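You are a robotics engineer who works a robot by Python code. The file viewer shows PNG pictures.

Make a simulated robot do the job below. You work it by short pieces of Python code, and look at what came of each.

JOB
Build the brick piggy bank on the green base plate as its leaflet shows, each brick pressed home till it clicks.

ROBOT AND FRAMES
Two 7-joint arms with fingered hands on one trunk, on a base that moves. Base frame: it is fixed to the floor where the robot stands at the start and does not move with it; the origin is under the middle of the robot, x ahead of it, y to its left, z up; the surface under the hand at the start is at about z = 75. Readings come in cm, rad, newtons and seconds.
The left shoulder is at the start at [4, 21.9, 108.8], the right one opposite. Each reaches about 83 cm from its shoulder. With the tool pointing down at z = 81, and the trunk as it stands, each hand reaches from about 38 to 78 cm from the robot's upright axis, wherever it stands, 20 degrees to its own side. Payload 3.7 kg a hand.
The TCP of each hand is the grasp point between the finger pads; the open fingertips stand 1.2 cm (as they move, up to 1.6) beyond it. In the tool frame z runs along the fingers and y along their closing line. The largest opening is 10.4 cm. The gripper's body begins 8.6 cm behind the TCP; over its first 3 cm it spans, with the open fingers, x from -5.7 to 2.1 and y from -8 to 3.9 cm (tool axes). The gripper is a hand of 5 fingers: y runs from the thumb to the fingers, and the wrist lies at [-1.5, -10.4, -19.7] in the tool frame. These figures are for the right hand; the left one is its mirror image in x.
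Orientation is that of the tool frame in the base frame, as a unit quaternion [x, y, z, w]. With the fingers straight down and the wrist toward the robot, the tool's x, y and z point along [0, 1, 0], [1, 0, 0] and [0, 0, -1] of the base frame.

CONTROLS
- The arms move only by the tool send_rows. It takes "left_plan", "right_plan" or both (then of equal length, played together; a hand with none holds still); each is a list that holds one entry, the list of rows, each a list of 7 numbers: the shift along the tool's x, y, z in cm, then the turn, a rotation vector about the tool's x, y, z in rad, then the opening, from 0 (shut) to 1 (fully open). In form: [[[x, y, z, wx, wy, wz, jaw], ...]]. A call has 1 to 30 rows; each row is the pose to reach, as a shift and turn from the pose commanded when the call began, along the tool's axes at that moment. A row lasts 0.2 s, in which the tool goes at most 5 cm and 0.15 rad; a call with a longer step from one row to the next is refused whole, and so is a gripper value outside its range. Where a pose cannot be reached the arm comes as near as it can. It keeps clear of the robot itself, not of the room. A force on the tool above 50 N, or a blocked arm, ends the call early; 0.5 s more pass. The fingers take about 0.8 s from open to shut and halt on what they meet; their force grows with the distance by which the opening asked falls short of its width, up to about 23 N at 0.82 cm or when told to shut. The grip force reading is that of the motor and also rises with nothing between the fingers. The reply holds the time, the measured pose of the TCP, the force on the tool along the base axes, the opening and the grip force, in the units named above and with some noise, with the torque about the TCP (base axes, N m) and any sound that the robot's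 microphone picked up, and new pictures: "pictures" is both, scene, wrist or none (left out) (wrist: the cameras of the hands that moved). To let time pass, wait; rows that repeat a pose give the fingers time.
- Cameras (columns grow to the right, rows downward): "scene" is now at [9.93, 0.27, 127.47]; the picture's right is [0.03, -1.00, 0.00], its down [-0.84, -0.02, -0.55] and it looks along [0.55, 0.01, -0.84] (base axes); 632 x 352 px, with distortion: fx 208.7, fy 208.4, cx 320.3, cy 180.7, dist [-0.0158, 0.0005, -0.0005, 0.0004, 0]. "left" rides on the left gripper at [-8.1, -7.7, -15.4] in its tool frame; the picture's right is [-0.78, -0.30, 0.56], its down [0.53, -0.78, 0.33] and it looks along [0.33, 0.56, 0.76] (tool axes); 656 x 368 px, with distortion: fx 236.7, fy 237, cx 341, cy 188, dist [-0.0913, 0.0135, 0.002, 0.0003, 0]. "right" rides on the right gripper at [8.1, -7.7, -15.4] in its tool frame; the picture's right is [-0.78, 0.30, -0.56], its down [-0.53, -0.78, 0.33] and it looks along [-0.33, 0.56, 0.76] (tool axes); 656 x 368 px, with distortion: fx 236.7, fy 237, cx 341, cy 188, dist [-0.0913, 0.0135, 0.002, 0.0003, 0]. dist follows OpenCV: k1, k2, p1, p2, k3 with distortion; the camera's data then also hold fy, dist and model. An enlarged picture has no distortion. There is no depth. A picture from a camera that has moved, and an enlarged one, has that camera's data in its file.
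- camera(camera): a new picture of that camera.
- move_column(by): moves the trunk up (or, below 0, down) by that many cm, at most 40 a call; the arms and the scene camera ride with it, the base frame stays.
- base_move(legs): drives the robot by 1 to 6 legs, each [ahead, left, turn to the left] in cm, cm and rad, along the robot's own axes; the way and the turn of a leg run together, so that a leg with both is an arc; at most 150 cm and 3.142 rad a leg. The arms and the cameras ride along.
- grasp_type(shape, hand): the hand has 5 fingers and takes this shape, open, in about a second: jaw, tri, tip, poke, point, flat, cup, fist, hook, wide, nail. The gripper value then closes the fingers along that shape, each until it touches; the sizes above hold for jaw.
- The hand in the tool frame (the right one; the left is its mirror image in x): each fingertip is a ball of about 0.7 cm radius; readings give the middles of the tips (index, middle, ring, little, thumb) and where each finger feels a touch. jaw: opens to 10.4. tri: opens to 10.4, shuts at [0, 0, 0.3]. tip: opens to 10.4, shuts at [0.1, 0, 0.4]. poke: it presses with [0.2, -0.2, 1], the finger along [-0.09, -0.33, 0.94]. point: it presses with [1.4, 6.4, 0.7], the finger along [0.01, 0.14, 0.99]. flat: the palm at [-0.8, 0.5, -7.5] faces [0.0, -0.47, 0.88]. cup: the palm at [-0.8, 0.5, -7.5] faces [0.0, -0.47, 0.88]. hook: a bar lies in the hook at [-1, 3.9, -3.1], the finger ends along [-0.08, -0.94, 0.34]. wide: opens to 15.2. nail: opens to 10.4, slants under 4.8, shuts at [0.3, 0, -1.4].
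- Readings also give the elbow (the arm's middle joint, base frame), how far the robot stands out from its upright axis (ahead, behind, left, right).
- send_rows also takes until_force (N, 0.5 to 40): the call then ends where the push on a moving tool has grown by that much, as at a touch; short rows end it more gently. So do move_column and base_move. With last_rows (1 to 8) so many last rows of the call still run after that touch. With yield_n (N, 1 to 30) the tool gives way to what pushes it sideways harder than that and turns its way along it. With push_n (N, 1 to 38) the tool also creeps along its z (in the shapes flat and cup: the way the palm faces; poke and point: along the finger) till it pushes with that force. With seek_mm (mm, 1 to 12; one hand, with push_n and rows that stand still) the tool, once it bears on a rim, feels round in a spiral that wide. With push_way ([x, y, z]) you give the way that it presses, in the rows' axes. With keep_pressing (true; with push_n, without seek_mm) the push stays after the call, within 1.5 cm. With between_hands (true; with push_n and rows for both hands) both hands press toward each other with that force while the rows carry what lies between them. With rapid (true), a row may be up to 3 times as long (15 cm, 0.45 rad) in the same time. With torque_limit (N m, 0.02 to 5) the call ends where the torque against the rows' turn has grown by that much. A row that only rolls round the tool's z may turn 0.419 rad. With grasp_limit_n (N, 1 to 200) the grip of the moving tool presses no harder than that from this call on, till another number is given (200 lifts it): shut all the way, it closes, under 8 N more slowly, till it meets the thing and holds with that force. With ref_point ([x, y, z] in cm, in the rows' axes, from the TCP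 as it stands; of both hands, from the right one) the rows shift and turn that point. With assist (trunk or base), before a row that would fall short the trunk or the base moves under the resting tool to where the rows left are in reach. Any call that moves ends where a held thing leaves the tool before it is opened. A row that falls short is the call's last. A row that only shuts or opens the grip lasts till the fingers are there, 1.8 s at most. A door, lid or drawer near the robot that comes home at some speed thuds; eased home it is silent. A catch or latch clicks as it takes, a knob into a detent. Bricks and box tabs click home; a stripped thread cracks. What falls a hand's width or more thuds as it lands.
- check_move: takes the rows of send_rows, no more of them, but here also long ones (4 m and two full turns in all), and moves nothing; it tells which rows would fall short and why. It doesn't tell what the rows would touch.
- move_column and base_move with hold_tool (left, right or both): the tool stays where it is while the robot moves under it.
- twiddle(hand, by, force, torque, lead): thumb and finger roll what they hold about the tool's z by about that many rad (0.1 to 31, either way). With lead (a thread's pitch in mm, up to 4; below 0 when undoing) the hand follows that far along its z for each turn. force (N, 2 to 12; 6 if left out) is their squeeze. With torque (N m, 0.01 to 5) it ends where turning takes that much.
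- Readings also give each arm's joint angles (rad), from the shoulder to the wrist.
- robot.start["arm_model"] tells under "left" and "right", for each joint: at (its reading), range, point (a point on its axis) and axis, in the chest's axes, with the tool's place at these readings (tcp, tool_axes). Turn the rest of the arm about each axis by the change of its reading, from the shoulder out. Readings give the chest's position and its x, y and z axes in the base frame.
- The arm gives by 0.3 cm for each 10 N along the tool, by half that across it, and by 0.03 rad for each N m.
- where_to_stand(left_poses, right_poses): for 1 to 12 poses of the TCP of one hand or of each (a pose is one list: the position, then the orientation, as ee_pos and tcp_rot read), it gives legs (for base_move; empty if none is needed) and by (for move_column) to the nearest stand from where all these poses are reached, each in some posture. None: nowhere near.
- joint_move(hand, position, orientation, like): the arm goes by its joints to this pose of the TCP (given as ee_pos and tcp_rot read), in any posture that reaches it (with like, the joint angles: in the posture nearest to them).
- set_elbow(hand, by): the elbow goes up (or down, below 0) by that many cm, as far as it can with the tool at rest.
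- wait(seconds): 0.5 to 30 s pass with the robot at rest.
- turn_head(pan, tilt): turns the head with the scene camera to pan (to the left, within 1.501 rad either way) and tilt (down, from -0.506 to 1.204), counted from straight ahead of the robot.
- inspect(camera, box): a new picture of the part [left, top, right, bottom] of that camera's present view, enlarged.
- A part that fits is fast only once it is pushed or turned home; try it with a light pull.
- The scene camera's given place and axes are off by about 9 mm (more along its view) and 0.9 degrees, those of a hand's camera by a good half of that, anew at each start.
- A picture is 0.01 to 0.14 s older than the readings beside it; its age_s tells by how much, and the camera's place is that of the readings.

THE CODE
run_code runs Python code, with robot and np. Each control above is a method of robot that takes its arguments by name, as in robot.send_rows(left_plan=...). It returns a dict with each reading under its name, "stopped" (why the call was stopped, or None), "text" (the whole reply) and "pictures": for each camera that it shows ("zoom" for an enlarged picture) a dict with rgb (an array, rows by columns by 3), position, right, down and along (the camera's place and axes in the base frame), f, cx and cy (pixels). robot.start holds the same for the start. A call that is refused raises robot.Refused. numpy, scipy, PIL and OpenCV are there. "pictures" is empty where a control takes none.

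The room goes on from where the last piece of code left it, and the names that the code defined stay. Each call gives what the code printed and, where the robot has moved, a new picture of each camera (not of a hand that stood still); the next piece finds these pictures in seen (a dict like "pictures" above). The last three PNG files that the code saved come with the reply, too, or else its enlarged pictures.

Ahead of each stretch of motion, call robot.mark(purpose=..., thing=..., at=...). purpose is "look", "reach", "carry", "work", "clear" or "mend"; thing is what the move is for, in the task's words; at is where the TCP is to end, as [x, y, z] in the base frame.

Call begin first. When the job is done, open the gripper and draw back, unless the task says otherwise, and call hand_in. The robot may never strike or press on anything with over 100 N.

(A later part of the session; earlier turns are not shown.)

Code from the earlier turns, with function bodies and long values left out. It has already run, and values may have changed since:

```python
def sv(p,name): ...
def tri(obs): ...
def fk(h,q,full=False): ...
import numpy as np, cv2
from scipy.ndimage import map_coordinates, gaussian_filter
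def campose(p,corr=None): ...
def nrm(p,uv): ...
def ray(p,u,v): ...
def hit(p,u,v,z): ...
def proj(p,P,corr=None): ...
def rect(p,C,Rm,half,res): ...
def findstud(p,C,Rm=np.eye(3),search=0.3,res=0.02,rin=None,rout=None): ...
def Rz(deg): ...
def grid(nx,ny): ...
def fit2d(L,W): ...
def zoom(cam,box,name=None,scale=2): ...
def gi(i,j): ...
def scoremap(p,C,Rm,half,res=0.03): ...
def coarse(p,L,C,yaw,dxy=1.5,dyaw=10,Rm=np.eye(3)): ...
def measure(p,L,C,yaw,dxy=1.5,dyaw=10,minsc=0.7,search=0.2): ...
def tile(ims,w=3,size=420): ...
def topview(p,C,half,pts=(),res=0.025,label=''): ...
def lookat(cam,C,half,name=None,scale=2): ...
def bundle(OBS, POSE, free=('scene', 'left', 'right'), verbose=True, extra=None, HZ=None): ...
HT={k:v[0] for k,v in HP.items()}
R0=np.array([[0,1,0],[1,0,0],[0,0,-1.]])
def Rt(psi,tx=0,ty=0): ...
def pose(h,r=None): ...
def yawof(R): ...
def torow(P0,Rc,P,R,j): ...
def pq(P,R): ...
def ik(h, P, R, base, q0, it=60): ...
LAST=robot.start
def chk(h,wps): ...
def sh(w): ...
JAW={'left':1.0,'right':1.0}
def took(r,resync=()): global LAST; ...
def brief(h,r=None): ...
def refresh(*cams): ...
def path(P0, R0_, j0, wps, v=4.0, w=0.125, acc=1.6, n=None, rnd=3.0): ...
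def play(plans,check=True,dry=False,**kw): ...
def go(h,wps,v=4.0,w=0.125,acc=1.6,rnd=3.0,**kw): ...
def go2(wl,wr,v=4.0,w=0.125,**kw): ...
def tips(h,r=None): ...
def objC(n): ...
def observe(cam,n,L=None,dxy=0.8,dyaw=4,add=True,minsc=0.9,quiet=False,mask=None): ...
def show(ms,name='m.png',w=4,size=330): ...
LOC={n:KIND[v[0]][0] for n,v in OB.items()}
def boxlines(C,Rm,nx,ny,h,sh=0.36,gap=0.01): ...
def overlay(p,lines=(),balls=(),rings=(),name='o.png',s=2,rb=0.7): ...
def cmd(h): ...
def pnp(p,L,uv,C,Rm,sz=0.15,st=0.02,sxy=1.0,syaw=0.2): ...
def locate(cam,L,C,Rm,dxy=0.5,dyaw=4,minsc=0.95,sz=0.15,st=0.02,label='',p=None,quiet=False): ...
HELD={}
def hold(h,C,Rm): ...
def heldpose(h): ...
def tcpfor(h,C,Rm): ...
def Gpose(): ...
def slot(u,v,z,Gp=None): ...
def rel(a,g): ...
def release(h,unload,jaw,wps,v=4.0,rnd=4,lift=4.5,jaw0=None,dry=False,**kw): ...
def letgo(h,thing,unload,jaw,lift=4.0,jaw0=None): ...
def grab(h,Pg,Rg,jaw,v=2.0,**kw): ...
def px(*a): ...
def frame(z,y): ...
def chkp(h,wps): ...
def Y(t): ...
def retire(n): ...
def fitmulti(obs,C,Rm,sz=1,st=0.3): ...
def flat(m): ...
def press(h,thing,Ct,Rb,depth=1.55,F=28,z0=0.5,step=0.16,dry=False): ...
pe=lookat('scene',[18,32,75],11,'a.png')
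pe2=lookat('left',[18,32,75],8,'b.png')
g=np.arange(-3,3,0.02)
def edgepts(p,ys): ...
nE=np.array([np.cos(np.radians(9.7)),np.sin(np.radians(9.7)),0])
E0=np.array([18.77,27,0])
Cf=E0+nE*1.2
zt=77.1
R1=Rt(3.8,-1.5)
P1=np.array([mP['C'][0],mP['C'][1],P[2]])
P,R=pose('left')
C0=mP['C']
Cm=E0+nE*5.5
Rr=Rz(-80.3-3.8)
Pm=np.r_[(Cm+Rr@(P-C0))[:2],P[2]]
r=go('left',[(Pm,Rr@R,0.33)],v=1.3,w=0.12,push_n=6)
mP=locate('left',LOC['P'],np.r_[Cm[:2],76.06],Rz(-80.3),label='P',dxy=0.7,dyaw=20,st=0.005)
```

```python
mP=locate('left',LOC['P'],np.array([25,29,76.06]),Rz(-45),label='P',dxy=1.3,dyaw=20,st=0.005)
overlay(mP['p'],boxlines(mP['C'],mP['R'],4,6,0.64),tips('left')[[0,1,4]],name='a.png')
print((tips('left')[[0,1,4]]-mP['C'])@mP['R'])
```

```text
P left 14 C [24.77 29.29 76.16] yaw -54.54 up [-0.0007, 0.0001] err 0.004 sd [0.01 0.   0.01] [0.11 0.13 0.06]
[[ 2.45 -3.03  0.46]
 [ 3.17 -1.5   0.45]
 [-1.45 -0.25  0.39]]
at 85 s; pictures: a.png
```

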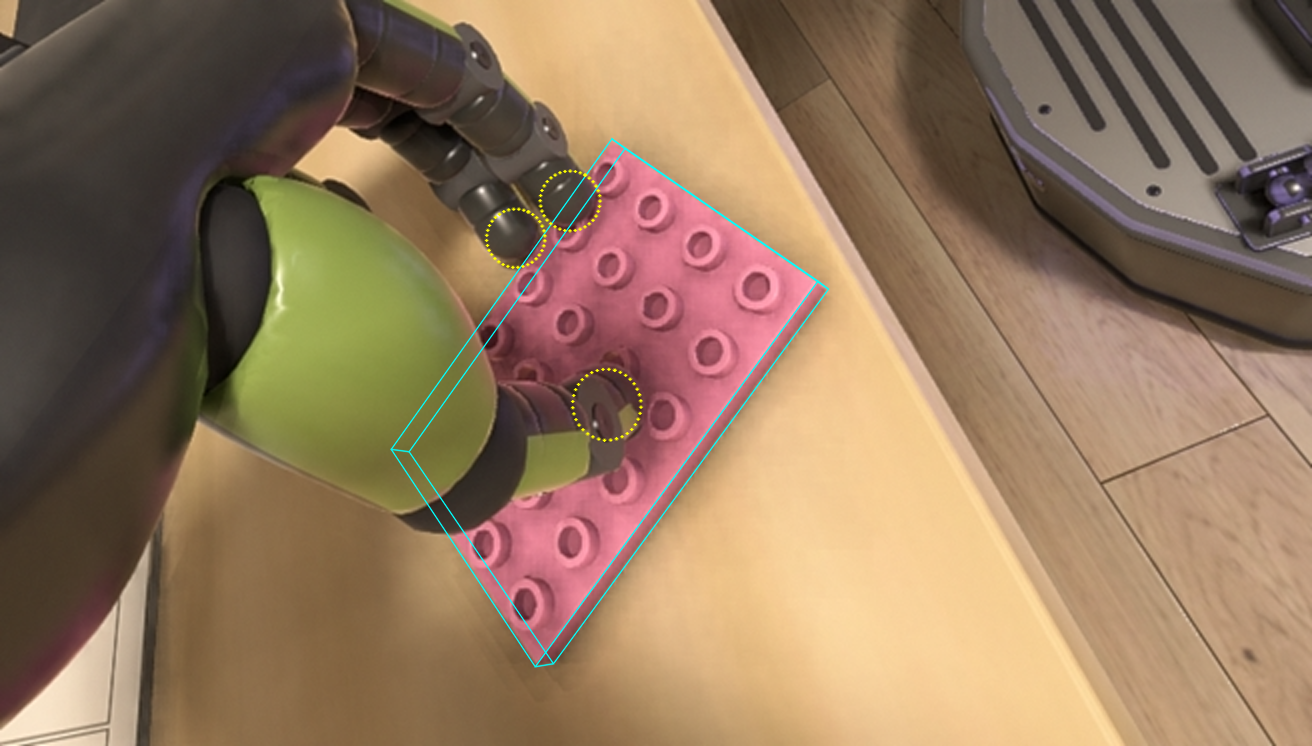

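```python
P,R=pose('left');RP=Rt(-54.5);Pg=np.r_[(mP['C']+mP['R'][:,1]*1.6+RP[:,1]*0.05)[:2],HT['table']+1.08]
pl=[(P+[0,0,0.8],R,0.33)]+path(P+[0,0,0.8],R,0.33,[(Pg+[0,0,1.6],RP,0.72)],v=1.5,w=0.13,acc=0.8)
r=play({'left':pl})
refresh('left');mP=locate('left',LOC['P'],mP['C'],mP['R'],label='P',st=0.005)
RP=Rt(np.degrees(np.arctan2(mP['R'][1,0],mP['R'][0,0])));Pg=np.r_[(mP['C']+mP['R'][:,1]*1.6)[:2],HT['table']+1.08]
r=play({'left':[(Pg+[0,0,z],RP,0.71) for z in(0.9,0.35,0.1,-0.1,-0.25,-0.4,-0.55)]},until_force=3)
P,R=pose('left')
r=play({'left':[(P,R,0.0)]*2},push_n=4,grasp_limit_n=5)
refresh('left');mP=locate('left',LOC['P'],mP['C'],mP['R'],label='P',st=0.005);hold('left',*flat(mP));print(HELD['left'][0])
assert r['left_width']>5.5
Cf=E0+nE*1.2+[0,0,mP['C'][2]];Cm=Cf+nE*3.5
P1,R1=tcpfor('left',Cm,Rz(-80.3));P2,R2=tcpfor('left',Cf+nE*0.0,Rz(-80.3))
r=go('left',[(P1,R1,0),(P2,R2,0)],v=0.9,w=0.1,rnd=1.5,push_n=4)
refresh('left','scene');mP=locate('left',LOC['P'],*heldpose('left'),label='P',st=0.005,dxy=0.7,dyaw=8)
print('centre inside the edge by',(mP['C']-E0)@nE)
overlay(mP['p'],boxlines(mP['C'],mP['R'],4,6,0.64)+[(E0+[0,0,75.06]+np.array([-nE[1],nE[0],0])*-5,E0+[0,0,75.06]+np.array([-nE[1],nE[0],0])*5)],tips('left')[[0,1,4]],name='a.png')
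```

```text
t 86.4 left [25.96 29.98 77.67] yaw -54.7 z-axis [-0.01  0.   -1.  ] F [0.5, 0.0, 0.4] T [0.03, 0.02, 0.01] w 7.28 grip 0.0 stop None {"left joints allow a turn about the tool's z of": [2.967, -1.92]}
P left 23 C [24.53 29.13 76.1 ] yaw -54.38 up [-0.0023, -0.0008] err 0.004 sd [0.01 0.   0.01] [0.11 0.1  0.04]
t 88.0 left [25.97 30.03 76.2 ] yaw -54.5 z-axis [ 0.01 -0.   -1.  ] F [-0.2, 0.5, 2.2] T [-0.06, -0.05, -0.03] w 7.27 grip 0.1 stop stopped in row 5 (left hand): the force on the tool changed by as much as was asked; the commanded pose now lies on the row's line, as far along as the tool got {'left_touch': [None, [1.11, 4.43, 1.14], None, None, None], "left joints allow a turn about the tool's z of": [2.967, -1.92], 'stopped in row 5 (left hand)': "the force on the tool changed by as much as was asked; the commanded pose now lies on the row's line, as far along as the tool got"}
t 89.7 left [25.95 30.06 76.2 ] yaw -54.4 z-axis [ 0.01 -0.   -1.  ] F [-0.6, 0.0, 4.3] T [-0.01, 0.01, 0.0] w 5.84 grip 4.9 stop None {'left_mean force': [-0.36, 0.61, 4.73], 'left_touch': [[-0.92, 3.24, 0.64], [1.09, 3.17, 0.75], None, None, [-0.01, -3.3, 0.55]], 'right_mean force': [-0.09, -0.04, 0.07], "left joints allow a turn about the tool's z of": [2.967, -1.92]}
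P left 22 C [24.61 29.2  75.95] yaw -54.17 up [-0.0035, 0.0005] err 0.005 sd [0.01 0.   0.01] [0.11 0.1  0.05]
[-1.59 -0.08  0.24]
t 92.3 left [21.62 27.31 76.28] yaw -80.6 z-axis [ 0.01 -0.   -1.  ] F [1.6, 0.0, 4.7] T [0.01, 0.0, 0.0] w 5.84 grip 5.3 stop None {'left_touch': [[-0.87, 3.21, 0.64], [0.96, 3.2, 0.7], None, None, [0.16, -3.25, 0.55]], "left joints allow a turn about the tool's z of": [2.793, -2.269]}
P left 21 C [20.07 27.33 76.08] yaw -80.94 up [-0.0013, -0.0028] err 0.004 sd [0.01 0.01 0.01] [0.11 0.1  0.05]
centre inside the edge by 1.3358574541052184
at 92 s; pictures: scene, left, a.png
```

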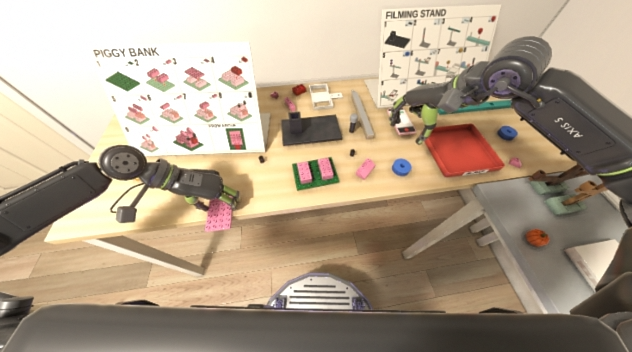

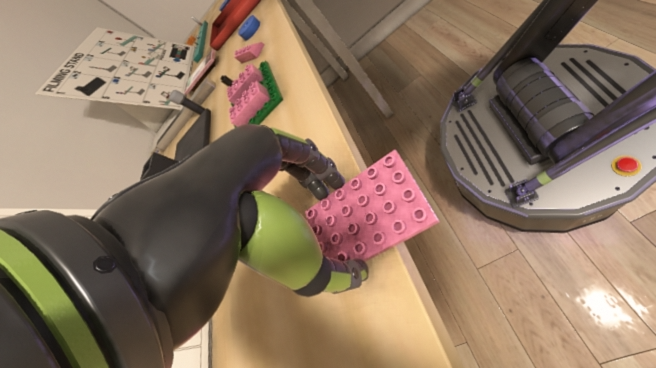

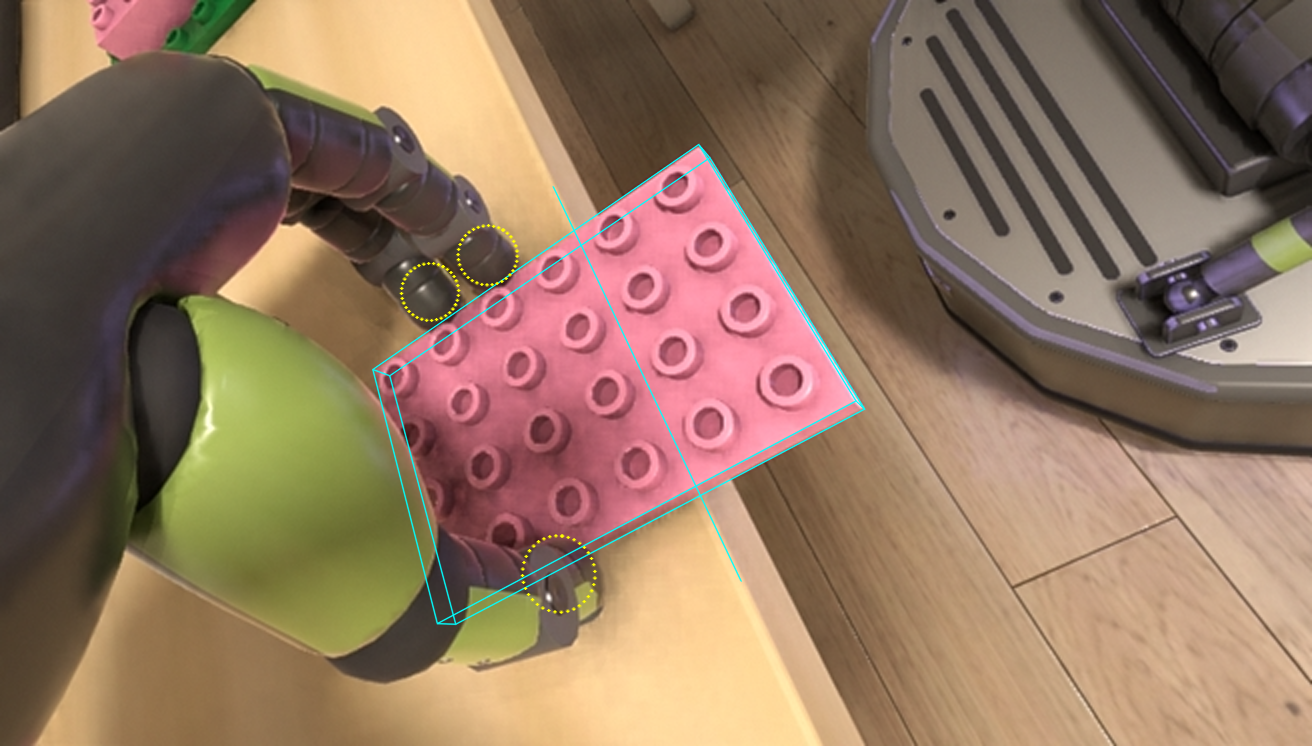

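```python
P,R=pose('left');Cp,Rp=flat(mP);RP=Rp@R0
Pg=np.r_[(Cp-Rp[:,1]*3.2+RP[:,1]*0.1)[:2],HT['table']+0.64]
robot.mark(purpose='reach',thing='pink 4x6 plate',at=[float(v) for v in Pg])
pl=[(P,R,0.77),(P+[0,0,0.6],R,0.77)]+path(P+[0,0,0.6],R,0.77,[(Pg+[0,0,1.1],RP,0.77)],v=2,acc=0.8)+[(Pg+[0,0,0.75],RP,0.77)]
r=play({'left':pl})
refresh('left');mP=locate('left',LOC['P'],Cp,Rp,label='P',st=0.01)
print((tips('left')[[0,1,4]]-mP['C'])@mP['R'],(tips('left')[[0,1,4]]-E0)@nE)
overlay(mP['p'],boxlines(mP['C'],mP['R'],4,6,0.64),tips('left')[[0,1,4]],name='a.png')
```

```text
t 95.5 left [16.77 26.9  76.2 ] yaw -80.6 z-axis [-0.  0. -1.] F [-1.1, -0.6, -0.3] T [0.01, 0.0, 0.03] w 8.23 grip 0.0 stop None {"left joints allow a turn about the tool's z of": [3.142, -0.349]}
P left 10 C [19.93 27.23 76.18] yaw -80.93 up [0.0, -0.0014] err 0.004 sd [0.01 0.01 0.02] [0.13 0.14 0.07]
[[ 4.57 -3.96 -0.4 ]
 [ 4.52 -2.28 -0.38]
 [-5.03 -3.22 -0.22]] [-2.83 -1.15 -1.98]
at 96 s; pictures: scene, left, a.png
```

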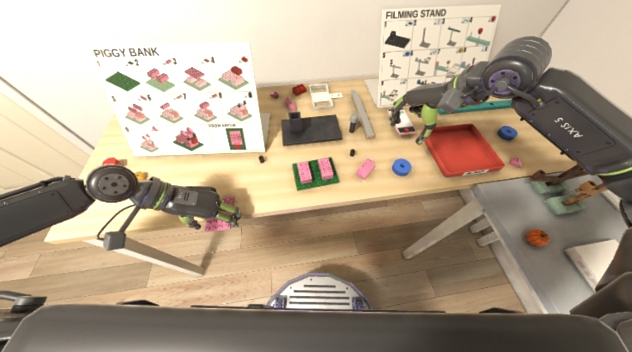

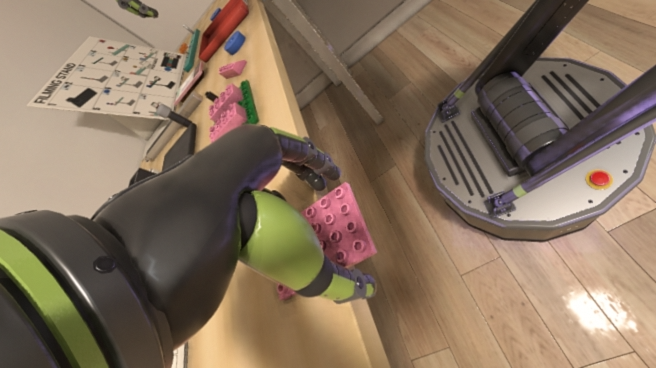

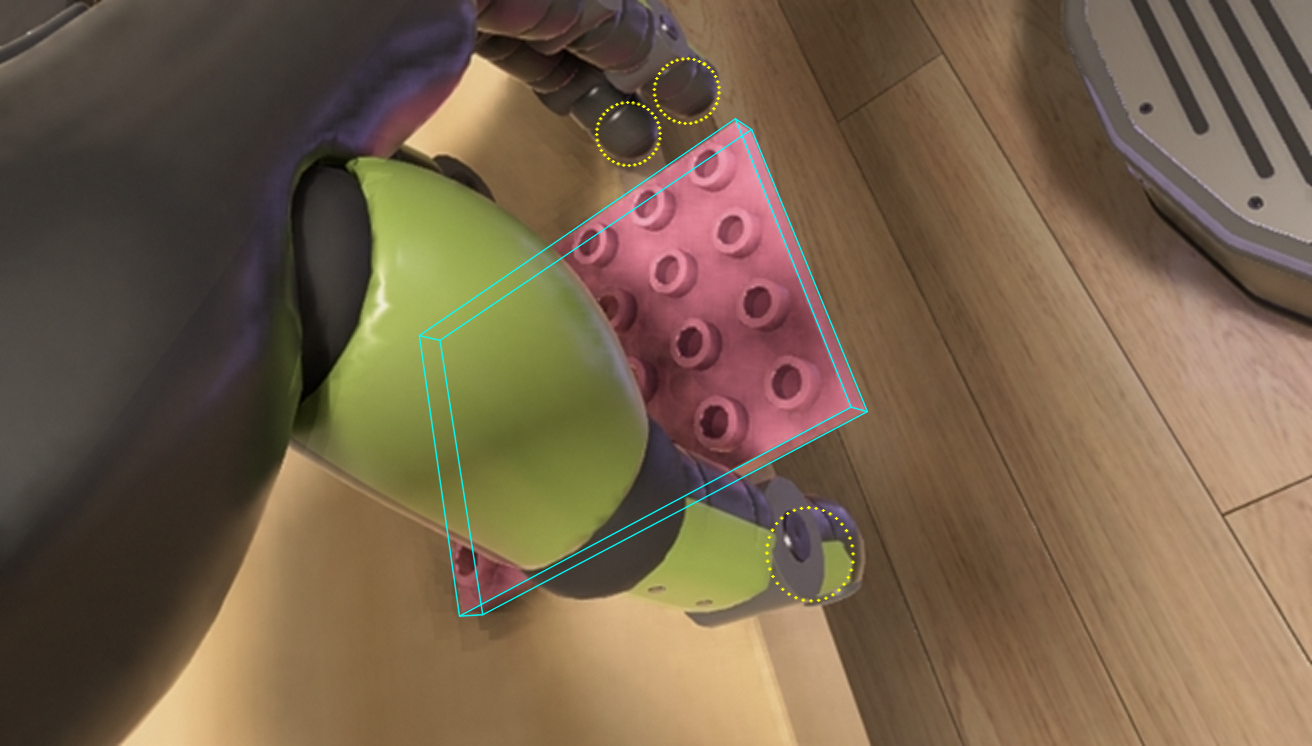

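```python
P,R=pose('left');Pg=np.r_[(P+R[:,1]*0.15)[:2],HT['table']+0.6]
r=play({'left':[((P+Pg)/2,R,0.77),(Pg,R,0.77),(Pg,R,0.0)]},grasp_limit_n=9)
refresh('left');mP=locate('left',LOC['P'],*flat(mP),label='P',st=0.05,sz=0.3);hold('left',mP['C'],mP['R']);print(HELD['left'][0],r['left_fingertips'])
overlay(mP['p'],boxlines(mP['C'],mP['R'],4,6,0.64),tips('left')[[0,1,4]],name='a.png')
```

```text
t 97.7 left [16.74 26.57 75.67] yaw -80.6 z-axis [-0. -0. -1.] F [0.7, -0.6, 0.2] T [0.01, -0.02, 0.03] w 6.04 grip 9.6 stop None {'left_touch': [[-0.86, 2.83, 0.46], [0.84, 2.87, 0.35], None, None, [-0.05, -3.54, 0.29]], "left joints allow a turn about the tool's z of": [3.142, -0.349]}
P left 9 C [19.98 27.44 76.09] yaw -81.29 up [-0.0019, -0.0015] err 0.005 sd [0.01 0.01 0.02] [0.15 0.16 0.07]
[ 3.33 -0.33 -0.44] [[-0.91, 3.53, 0.3], [0.91, 3.42, 0.42], [2.44, -0.73, -5.53], [3.63, -0.83, -6.3], [-0.02, -4.1, 0.24]]
at 98 s; pictures: scene, left, a.png
```

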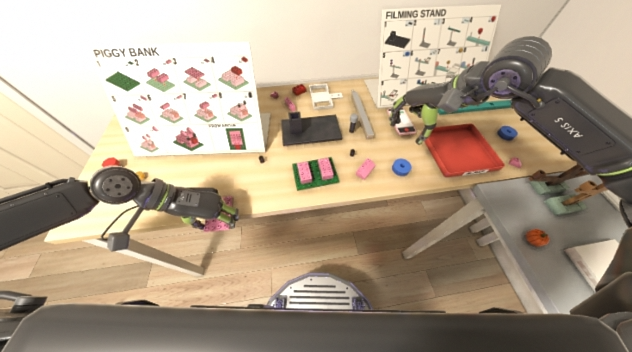

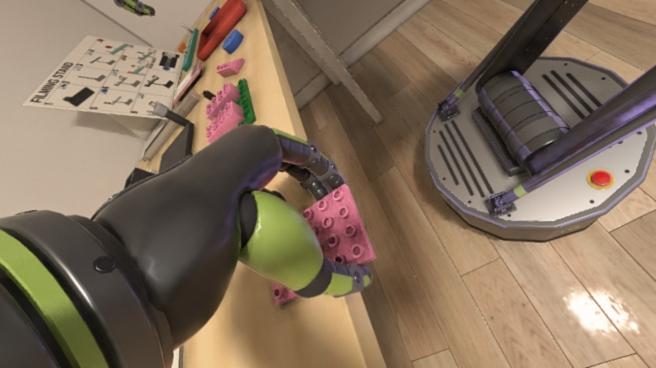

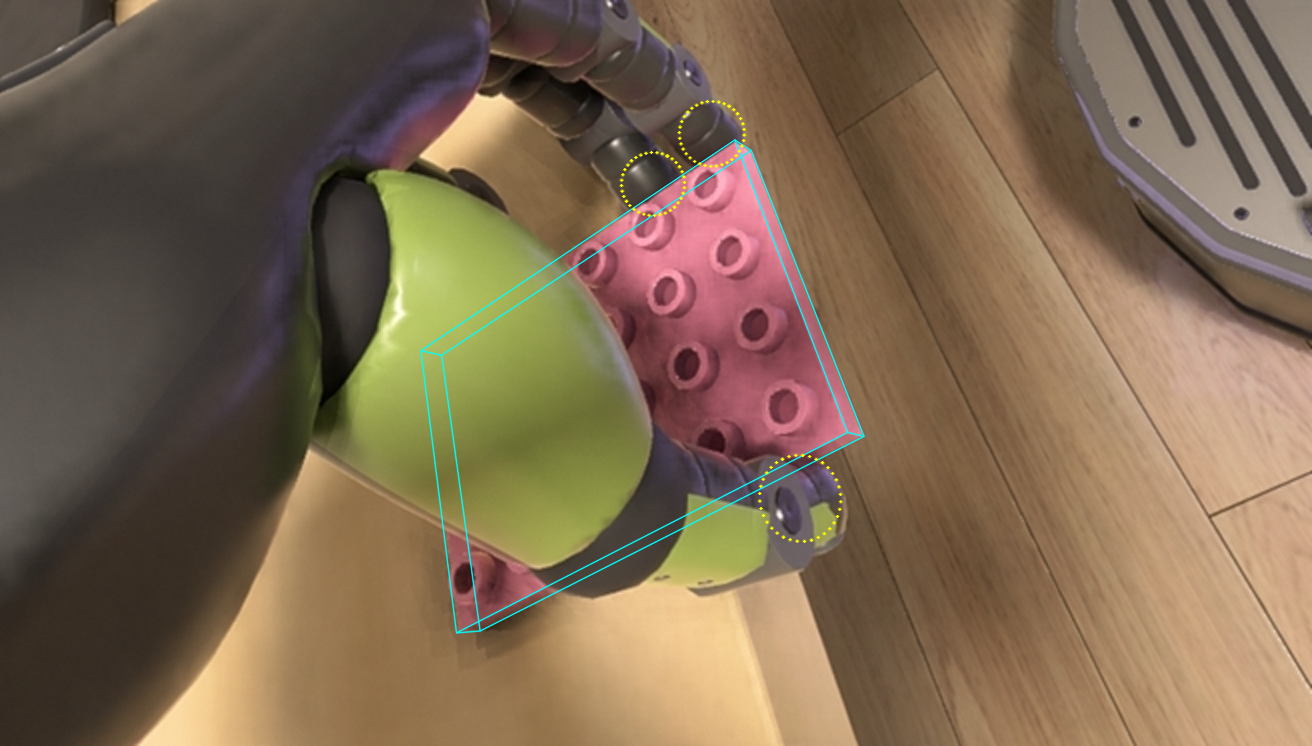

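```python
P,R=pose('left');Ct,Rtg=slot(0,0,2.56);Ph,Rh=tcpfor('left',Ct+[0,0,0.85],Rtg);print(Ph,yawof(Rh))
robot.mark(purpose='carry',thing='pink 4x6 plate',at=[float(v) for v in Ph-[0,0,0.5]])
r=go('left',[(P+[0,0,1.2],R,0),(P+nE*5+[0,0,3.6],R,0),([28,10,80.3],Rt(-25),0),(Ph+[0,0,1.3],Rh,0),(Ph,Rh,0)],v=2.2,w=0.11,rnd=2)
refresh('left','right','scene')
def twocam(cams,L,C,Rm,**kw):
    out=[]
    for cam in cams:
        g=locate(cam,LOC['G'],*Gpose(),label='G',st=0.005,quiet=True);m=locate(cam,L,C,Rm,label='held',quiet=True,**kw)
        if m and g: print(cam,len(m['L']),len(g['L']),'G at',g['C'],end=' ');rel(m,g)
        out.append((m,g))
    show([x for o in out for x in o]);return out
o=twocam(('left','right','scene'),LOC['P'],*heldpose('left'),st=0.05,sz=0.3);mP,mG=o[0]
hold('left',mP['C'],mP['R']);print(HELD['left'][0])
```

```text
[34.88 -1.11 79.06] 14.59271975779919
t 102.9 left [34.71 -1.13 79.08] yaw 14.1 z-axis [ 0.01 -0.   -1.  ] F [0.1, 0.6, -0.6] T [0.0, -0.06, 0.01] w 5.93 grip 9.1 stop None {'left_touch': [[-0.93, 2.81, 0.39], [0.91, 2.9, 0.47], None, None, [-0.05, -3.48, 0.3]], "left joints allow a turn about the tool's z of": [4.189, -0.175]}
left 8 10 G at [33.77  1.98 76.1 ] rel [-0.06  0.11  3.26] [-1.56 -0.04 -0.56]
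right 2 12 G at [33.81  1.98 76.1 ] rel [-0.08  0.02  3.38] [-1.62 -0.23 -0.34]
scene 4 13 G at [33.68  1.99 76.13] rel [-0.02  0.12  3.19] [-1.63 -0.12 -0.57]
[ 3.35 -0.22 -0.29]
at 103 s; pictures: scene, left, m.png
```

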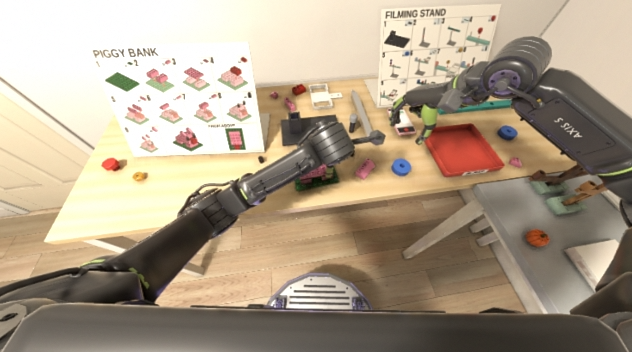

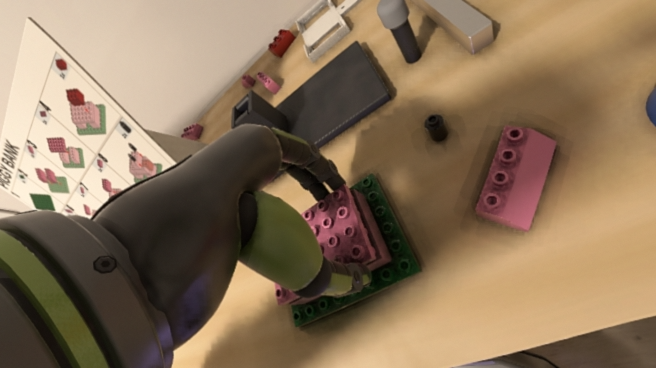

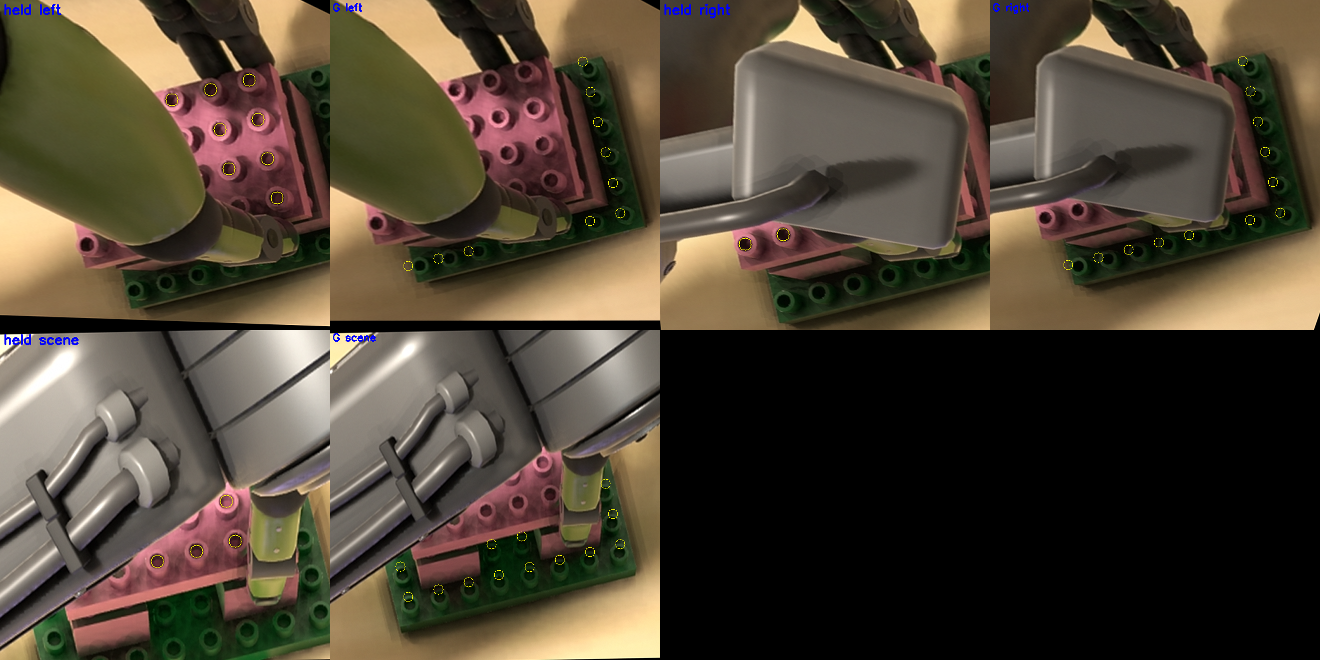

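```python
Ct,Rtg=slot(-0.03,0,2.56,flat(mG));Pe,Re=tcpfor('left',Ct,Rtg);print(Pe-pose('left')[0])
r=play({'left':[(Pe+[0,0,z],Re,0) for z in(0.62,0.55,0.45,0.33,0.2,0.08)]},until_force=3)
refresh('left','right','scene')
o=twocam(('left','right','scene'),LOC['P'],*heldpose('left'),st=0.05,sz=0.3);mP,mG=o[0]
hold('left',mP['C'],mP['R']);print(HELD['left'][0])
```

```text
[ 0.09 -0.08 -0.79]
t 104.9 left [34.94 -1.11 78.65] yaw 14.9 z-axis [-0.01  0.02 -1.  ] F [0.9, 0.9, 0.9] T [0.0, 0.0, -0.02] w 5.93 grip 9.2 stop stopped in row 6 (left hand): the force on the tool changed by as much as was asked; the commanded pose now lies on the row's line, as far along as the tool got {'left_touch': [[-0.92, 2.85, 0.43], [0.91, 2.85, 0.36], None, None, [0.01, -3.51, 0.29]], "left joints allow a turn about the tool's z of": [4.014, -0.175], 'stopped in row 6 (left hand)': "the force on the tool changed by as much as was asked; the commanded pose now lies on the row's line, as far along as the tool got"}
left 9 11 G at [33.8   2.04 76.1 ] rel [-0.02 -0.02  2.93] [0.31 0.09 0.09]
right 2 9 G at [33.78  2.   76.08] rel [ 0.   -0.01  2.94] [0.3  0.26 0.26]
scene 3 11 G at [33.63  2.01 76.14] rel [ 0.05 -0.    2.83] [0.53 0.09 0.17]
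[ 3.32 -0.31 -0.31]
at 105 s; pictures: scene, left, m.png
```

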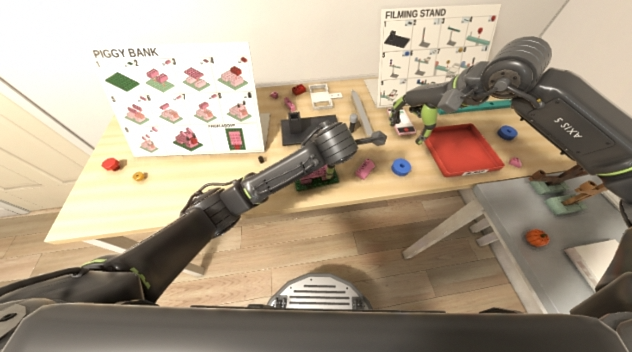

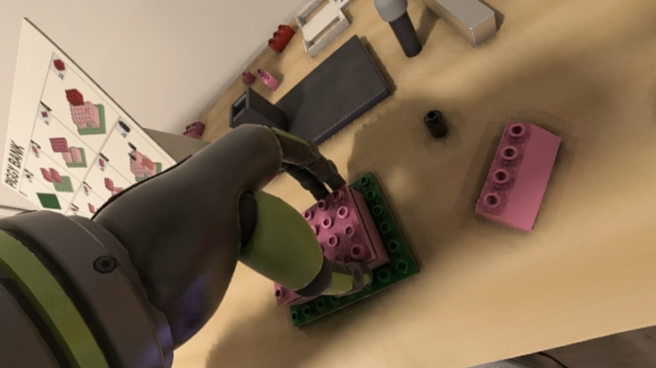

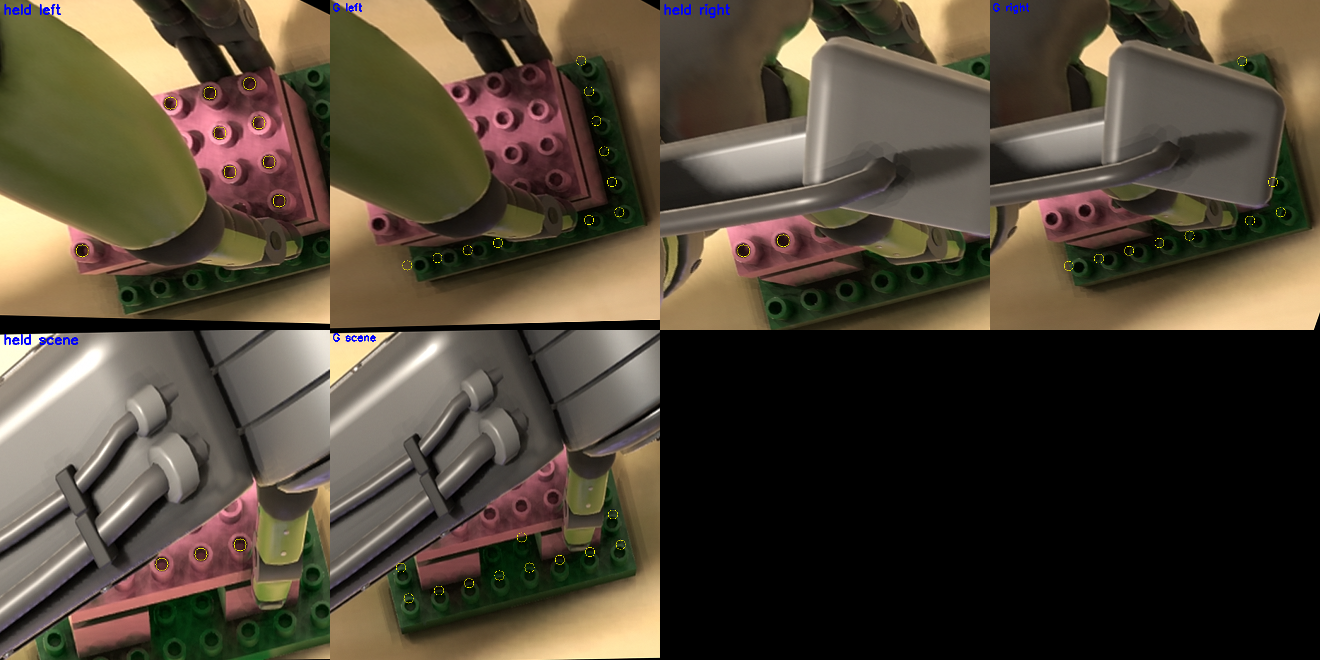

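```python
def toppose(h,C,psi): 
    R=Rt(psi);return np.array(C)+[0,0,1.0]-R[:,1]*0.05,R
def pushrows(Pc,R,depth,step=0.18): return [(Pc-[0,0,z],R,0) for z in [-0.3,0.05,0.35,0.65]+list(np.arange(0.9,depth+1e-6,step))]
P,R=pose('left');Gp=flat(mG);Pc,Rv=toppose('left',slot(0,-3.2,2.9,Gp)[0],13.9)
robot.mark(purpose='work',thing='press the pink 4x6 plate home',at=[float(v) for v in Pc-[0,0,.35]])
Pt=Pc+[0,0,0.75]
r=play({'left':[(P,R,0.75),(P+[0,0,0.9],R,0.75),(Pt,Rv,0.7),(Pt,Rv,0.0)]},grasp_limit_n=200)
refresh('left','right','scene')
o=twocam(('left','scene'),LOC['P'],mP['C'],mP['R'],st=0.02,sz=0.2);mP,mG=o[0]
d=mG['R'].T@(mP['C']-mG['C']);assert np.abs(d[:2]).max()<0.07
Pc,Rv=toppose('left',slot(-0.1,-3.2,2.9,flat(mG))[0],13.9)
r=play({'left':pushrows(Pc,Rv,2.2)},until_force=38)
refresh('left','right','scene')
o=twocam(('left','right','scene'),LOC['P'],mP['C']-[0,0,.15],mP['R'],st=0.05,sz=0.3);mP,mG=o[0]
```

```text
t 109.4 left [34.54 -1.11 80.58] yaw 14.0 z-axis [ 0.    0.01 -1.  ] F [-0.5, -0.4, 0.3] T [0.0, 0.0, 0.02] w 0.03 grip 22.8 stop None {"left joints allow a turn about the tool's z of": [4.189, -1.571]}
left 7 13 G at [33.65  1.89 76.06] rel [-0.    0.01  2.9 ] [0.56 0.22 0.13]
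scene 10 15 G at [33.67  2.02 76.07] rel [-0.02 -0.02  2.99] [0.75 0.53 0.17]
t 112.0 left [34.26 -1.32 79.58] yaw 14.0 z-axis [ 0.02 -0.01 -1.  ] F [-2.5, 1.8, 32.9] T [0.25, 0.17, -0.03] w 0.03 grip 23.0 stop None {'left_touch': [None, [0.77, -0.24, 0.81], None, None, None], "left joints allow a turn about the tool's z of": [4.189, -0.175]}
left 7 13 G at [33.73  2.07 76.06] rel [-0.04 -0.09  2.81] [ 1.85 -0.23 -0.09]
held not found
scene 4 11 G at [33.64  2.01 76.11] rel [ 0.06 -0.06  2.65] [ 1.97  0.22 -0.29]
at 112 s; pictures: scene, left, m.png
```

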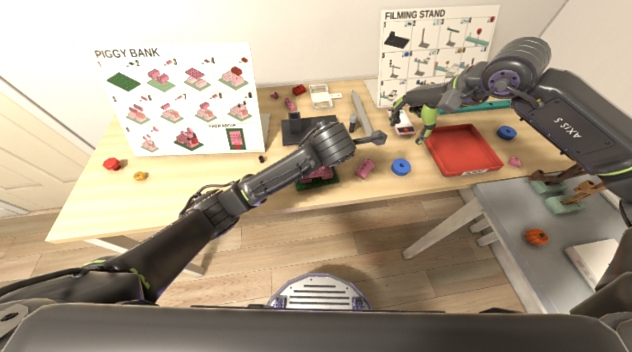

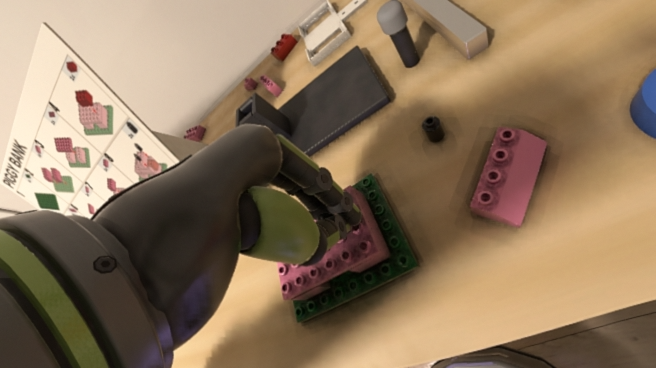

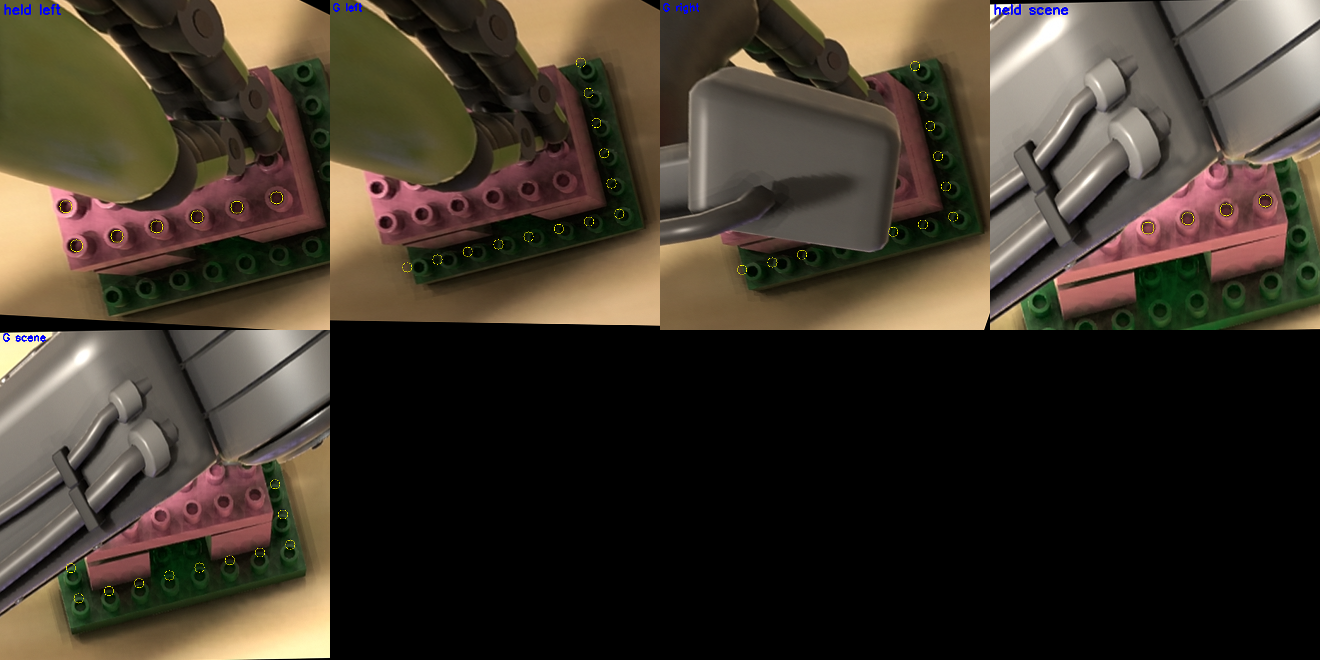

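```python
P,R=pose('left');Gp=flat(mG);Pc,Rv=toppose('left',slot(0.05,3.2,2.9,Gp)[0],13.9);u=np.array([0,0,1.75])
robot.mark(purpose='work',thing='press the pink 4x6 plate home',at=[float(v) for v in Pc-[0,0,.35]])
pl=[(P+u*.5,R,0),(P+u+[0,0,.3],R,0)]+path(P+u+[0,0,.3],R,0,[(P+u+[0,0,1.3],Rv,0),(Pc+u+[0,0,0.8],Rv,0)],v=2.5,rnd=1,acc=1)
r=play({'left':pl})
refresh('left');o=twocam(('left',),LOC['P'],mP['C'],mP['R'],st=0.05,sz=0.3);mP,mG=o[0]
Pc,Rv=toppose('left',slot(0.05,3.2,2.9,flat(mG))[0],13.9)
r=play({'left':pushrows(Pc,Rv,2.35)},until_force=38)
refresh('left','right','scene')
o=twocam(('left','right','scene'),LOC['P'],*slot(0,0,2.6),st=0.05,sz=0.3);mP,mG=o[0]
```

```text
t 113.8 left [32.88  5.3  80.84] yaw 13.9 z-axis [-0.01 -0.   -1.  ] F [-0.3, 0.4, 0.1] T [0.01, -0.01, 0.01] w 0.03 grip 23.0 stop None {"left joints allow a turn about the tool's z of": [4.363, -1.396]}
left 20 13 G at [33.72  1.92 75.99] rel [-0.01 -0.06  2.74] [2.48 0.04 0.1 ]
t 116.7 left [33.06  4.89 79.36] yaw 13.9 z-axis [ 0.02  0.   -1.  ] F [-5.1, 0.3, 32.4] T [0.22, 0.02, -0.01] w 0.03 grip 23.1 stop None {'left_touch': [None, [0.59, 0.1, 0.59], None, None, None], "left joints allow a turn about the tool's z of": [4.363, -0.175]}
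left 18 13 G at [33.71  2.04 76.02] rel [ 0.01 -0.02  2.6 ] [0.02 0.49 0.04]
right 18 13 G at [33.62  1.94 75.97] rel [-0.   -0.04  2.63] [-0.2   0.6   0.04]
scene 13 16 G at [33.69  2.03 76.11] rel [0.03 0.   2.56] [-0.14  0.53  0.1 ]
at 117 s; pictures: scene, left, m.png
```

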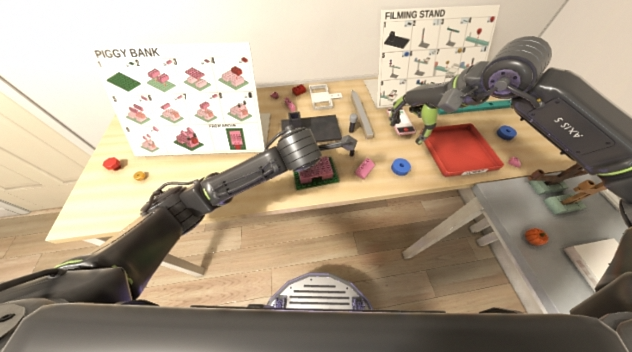

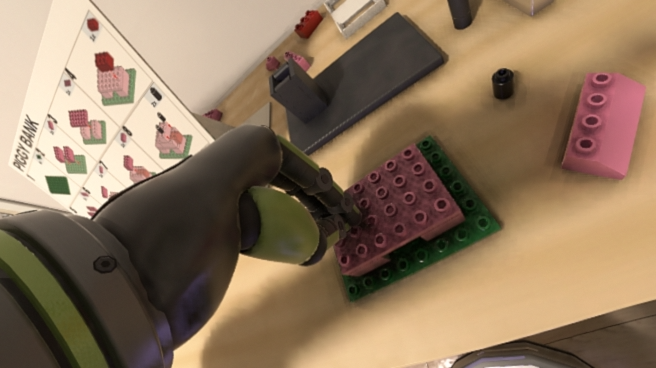

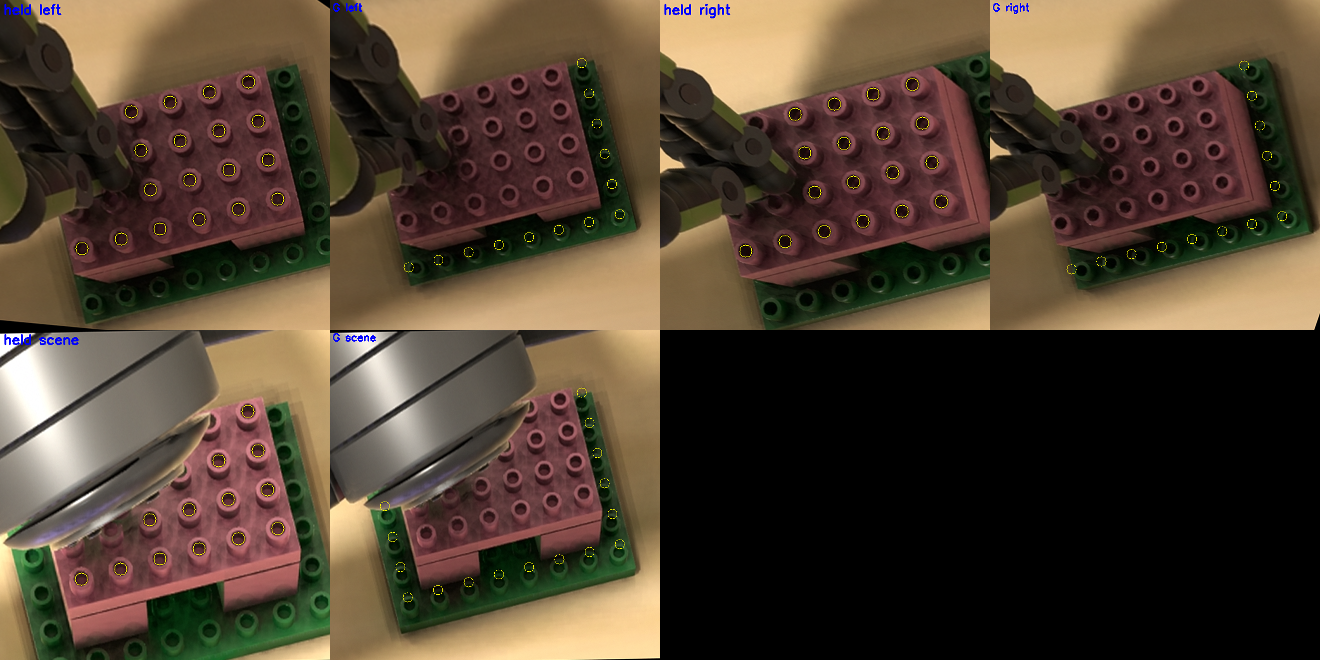

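```python
print(LAST['text'][-200:])
C,R=flat(mG)
p=lookat('scene',C+R@[-3.2,0,1.6],2.2,'a.png');p=lookat('right',C+R@[-1.5,-3.5,1.6],3,'b.png');p=lookat('left',C+R@[-3.2,0,1.6],4,'c.png')
```

```text
0.004]
stands out: [54.5, 39.0, 36.7, 56.0]
chest position: [-12.34, -0.17, 108.52]
chest axes: [[1.0, 0.0001, 0.0024], [-0.0001, 1.0, 0.0012], [-0.0024, -0.0012, 1.0]]
head pan, tilt: [0.026, 0.991]
at 117 s; pictures: a.png, b.png, c.png
```

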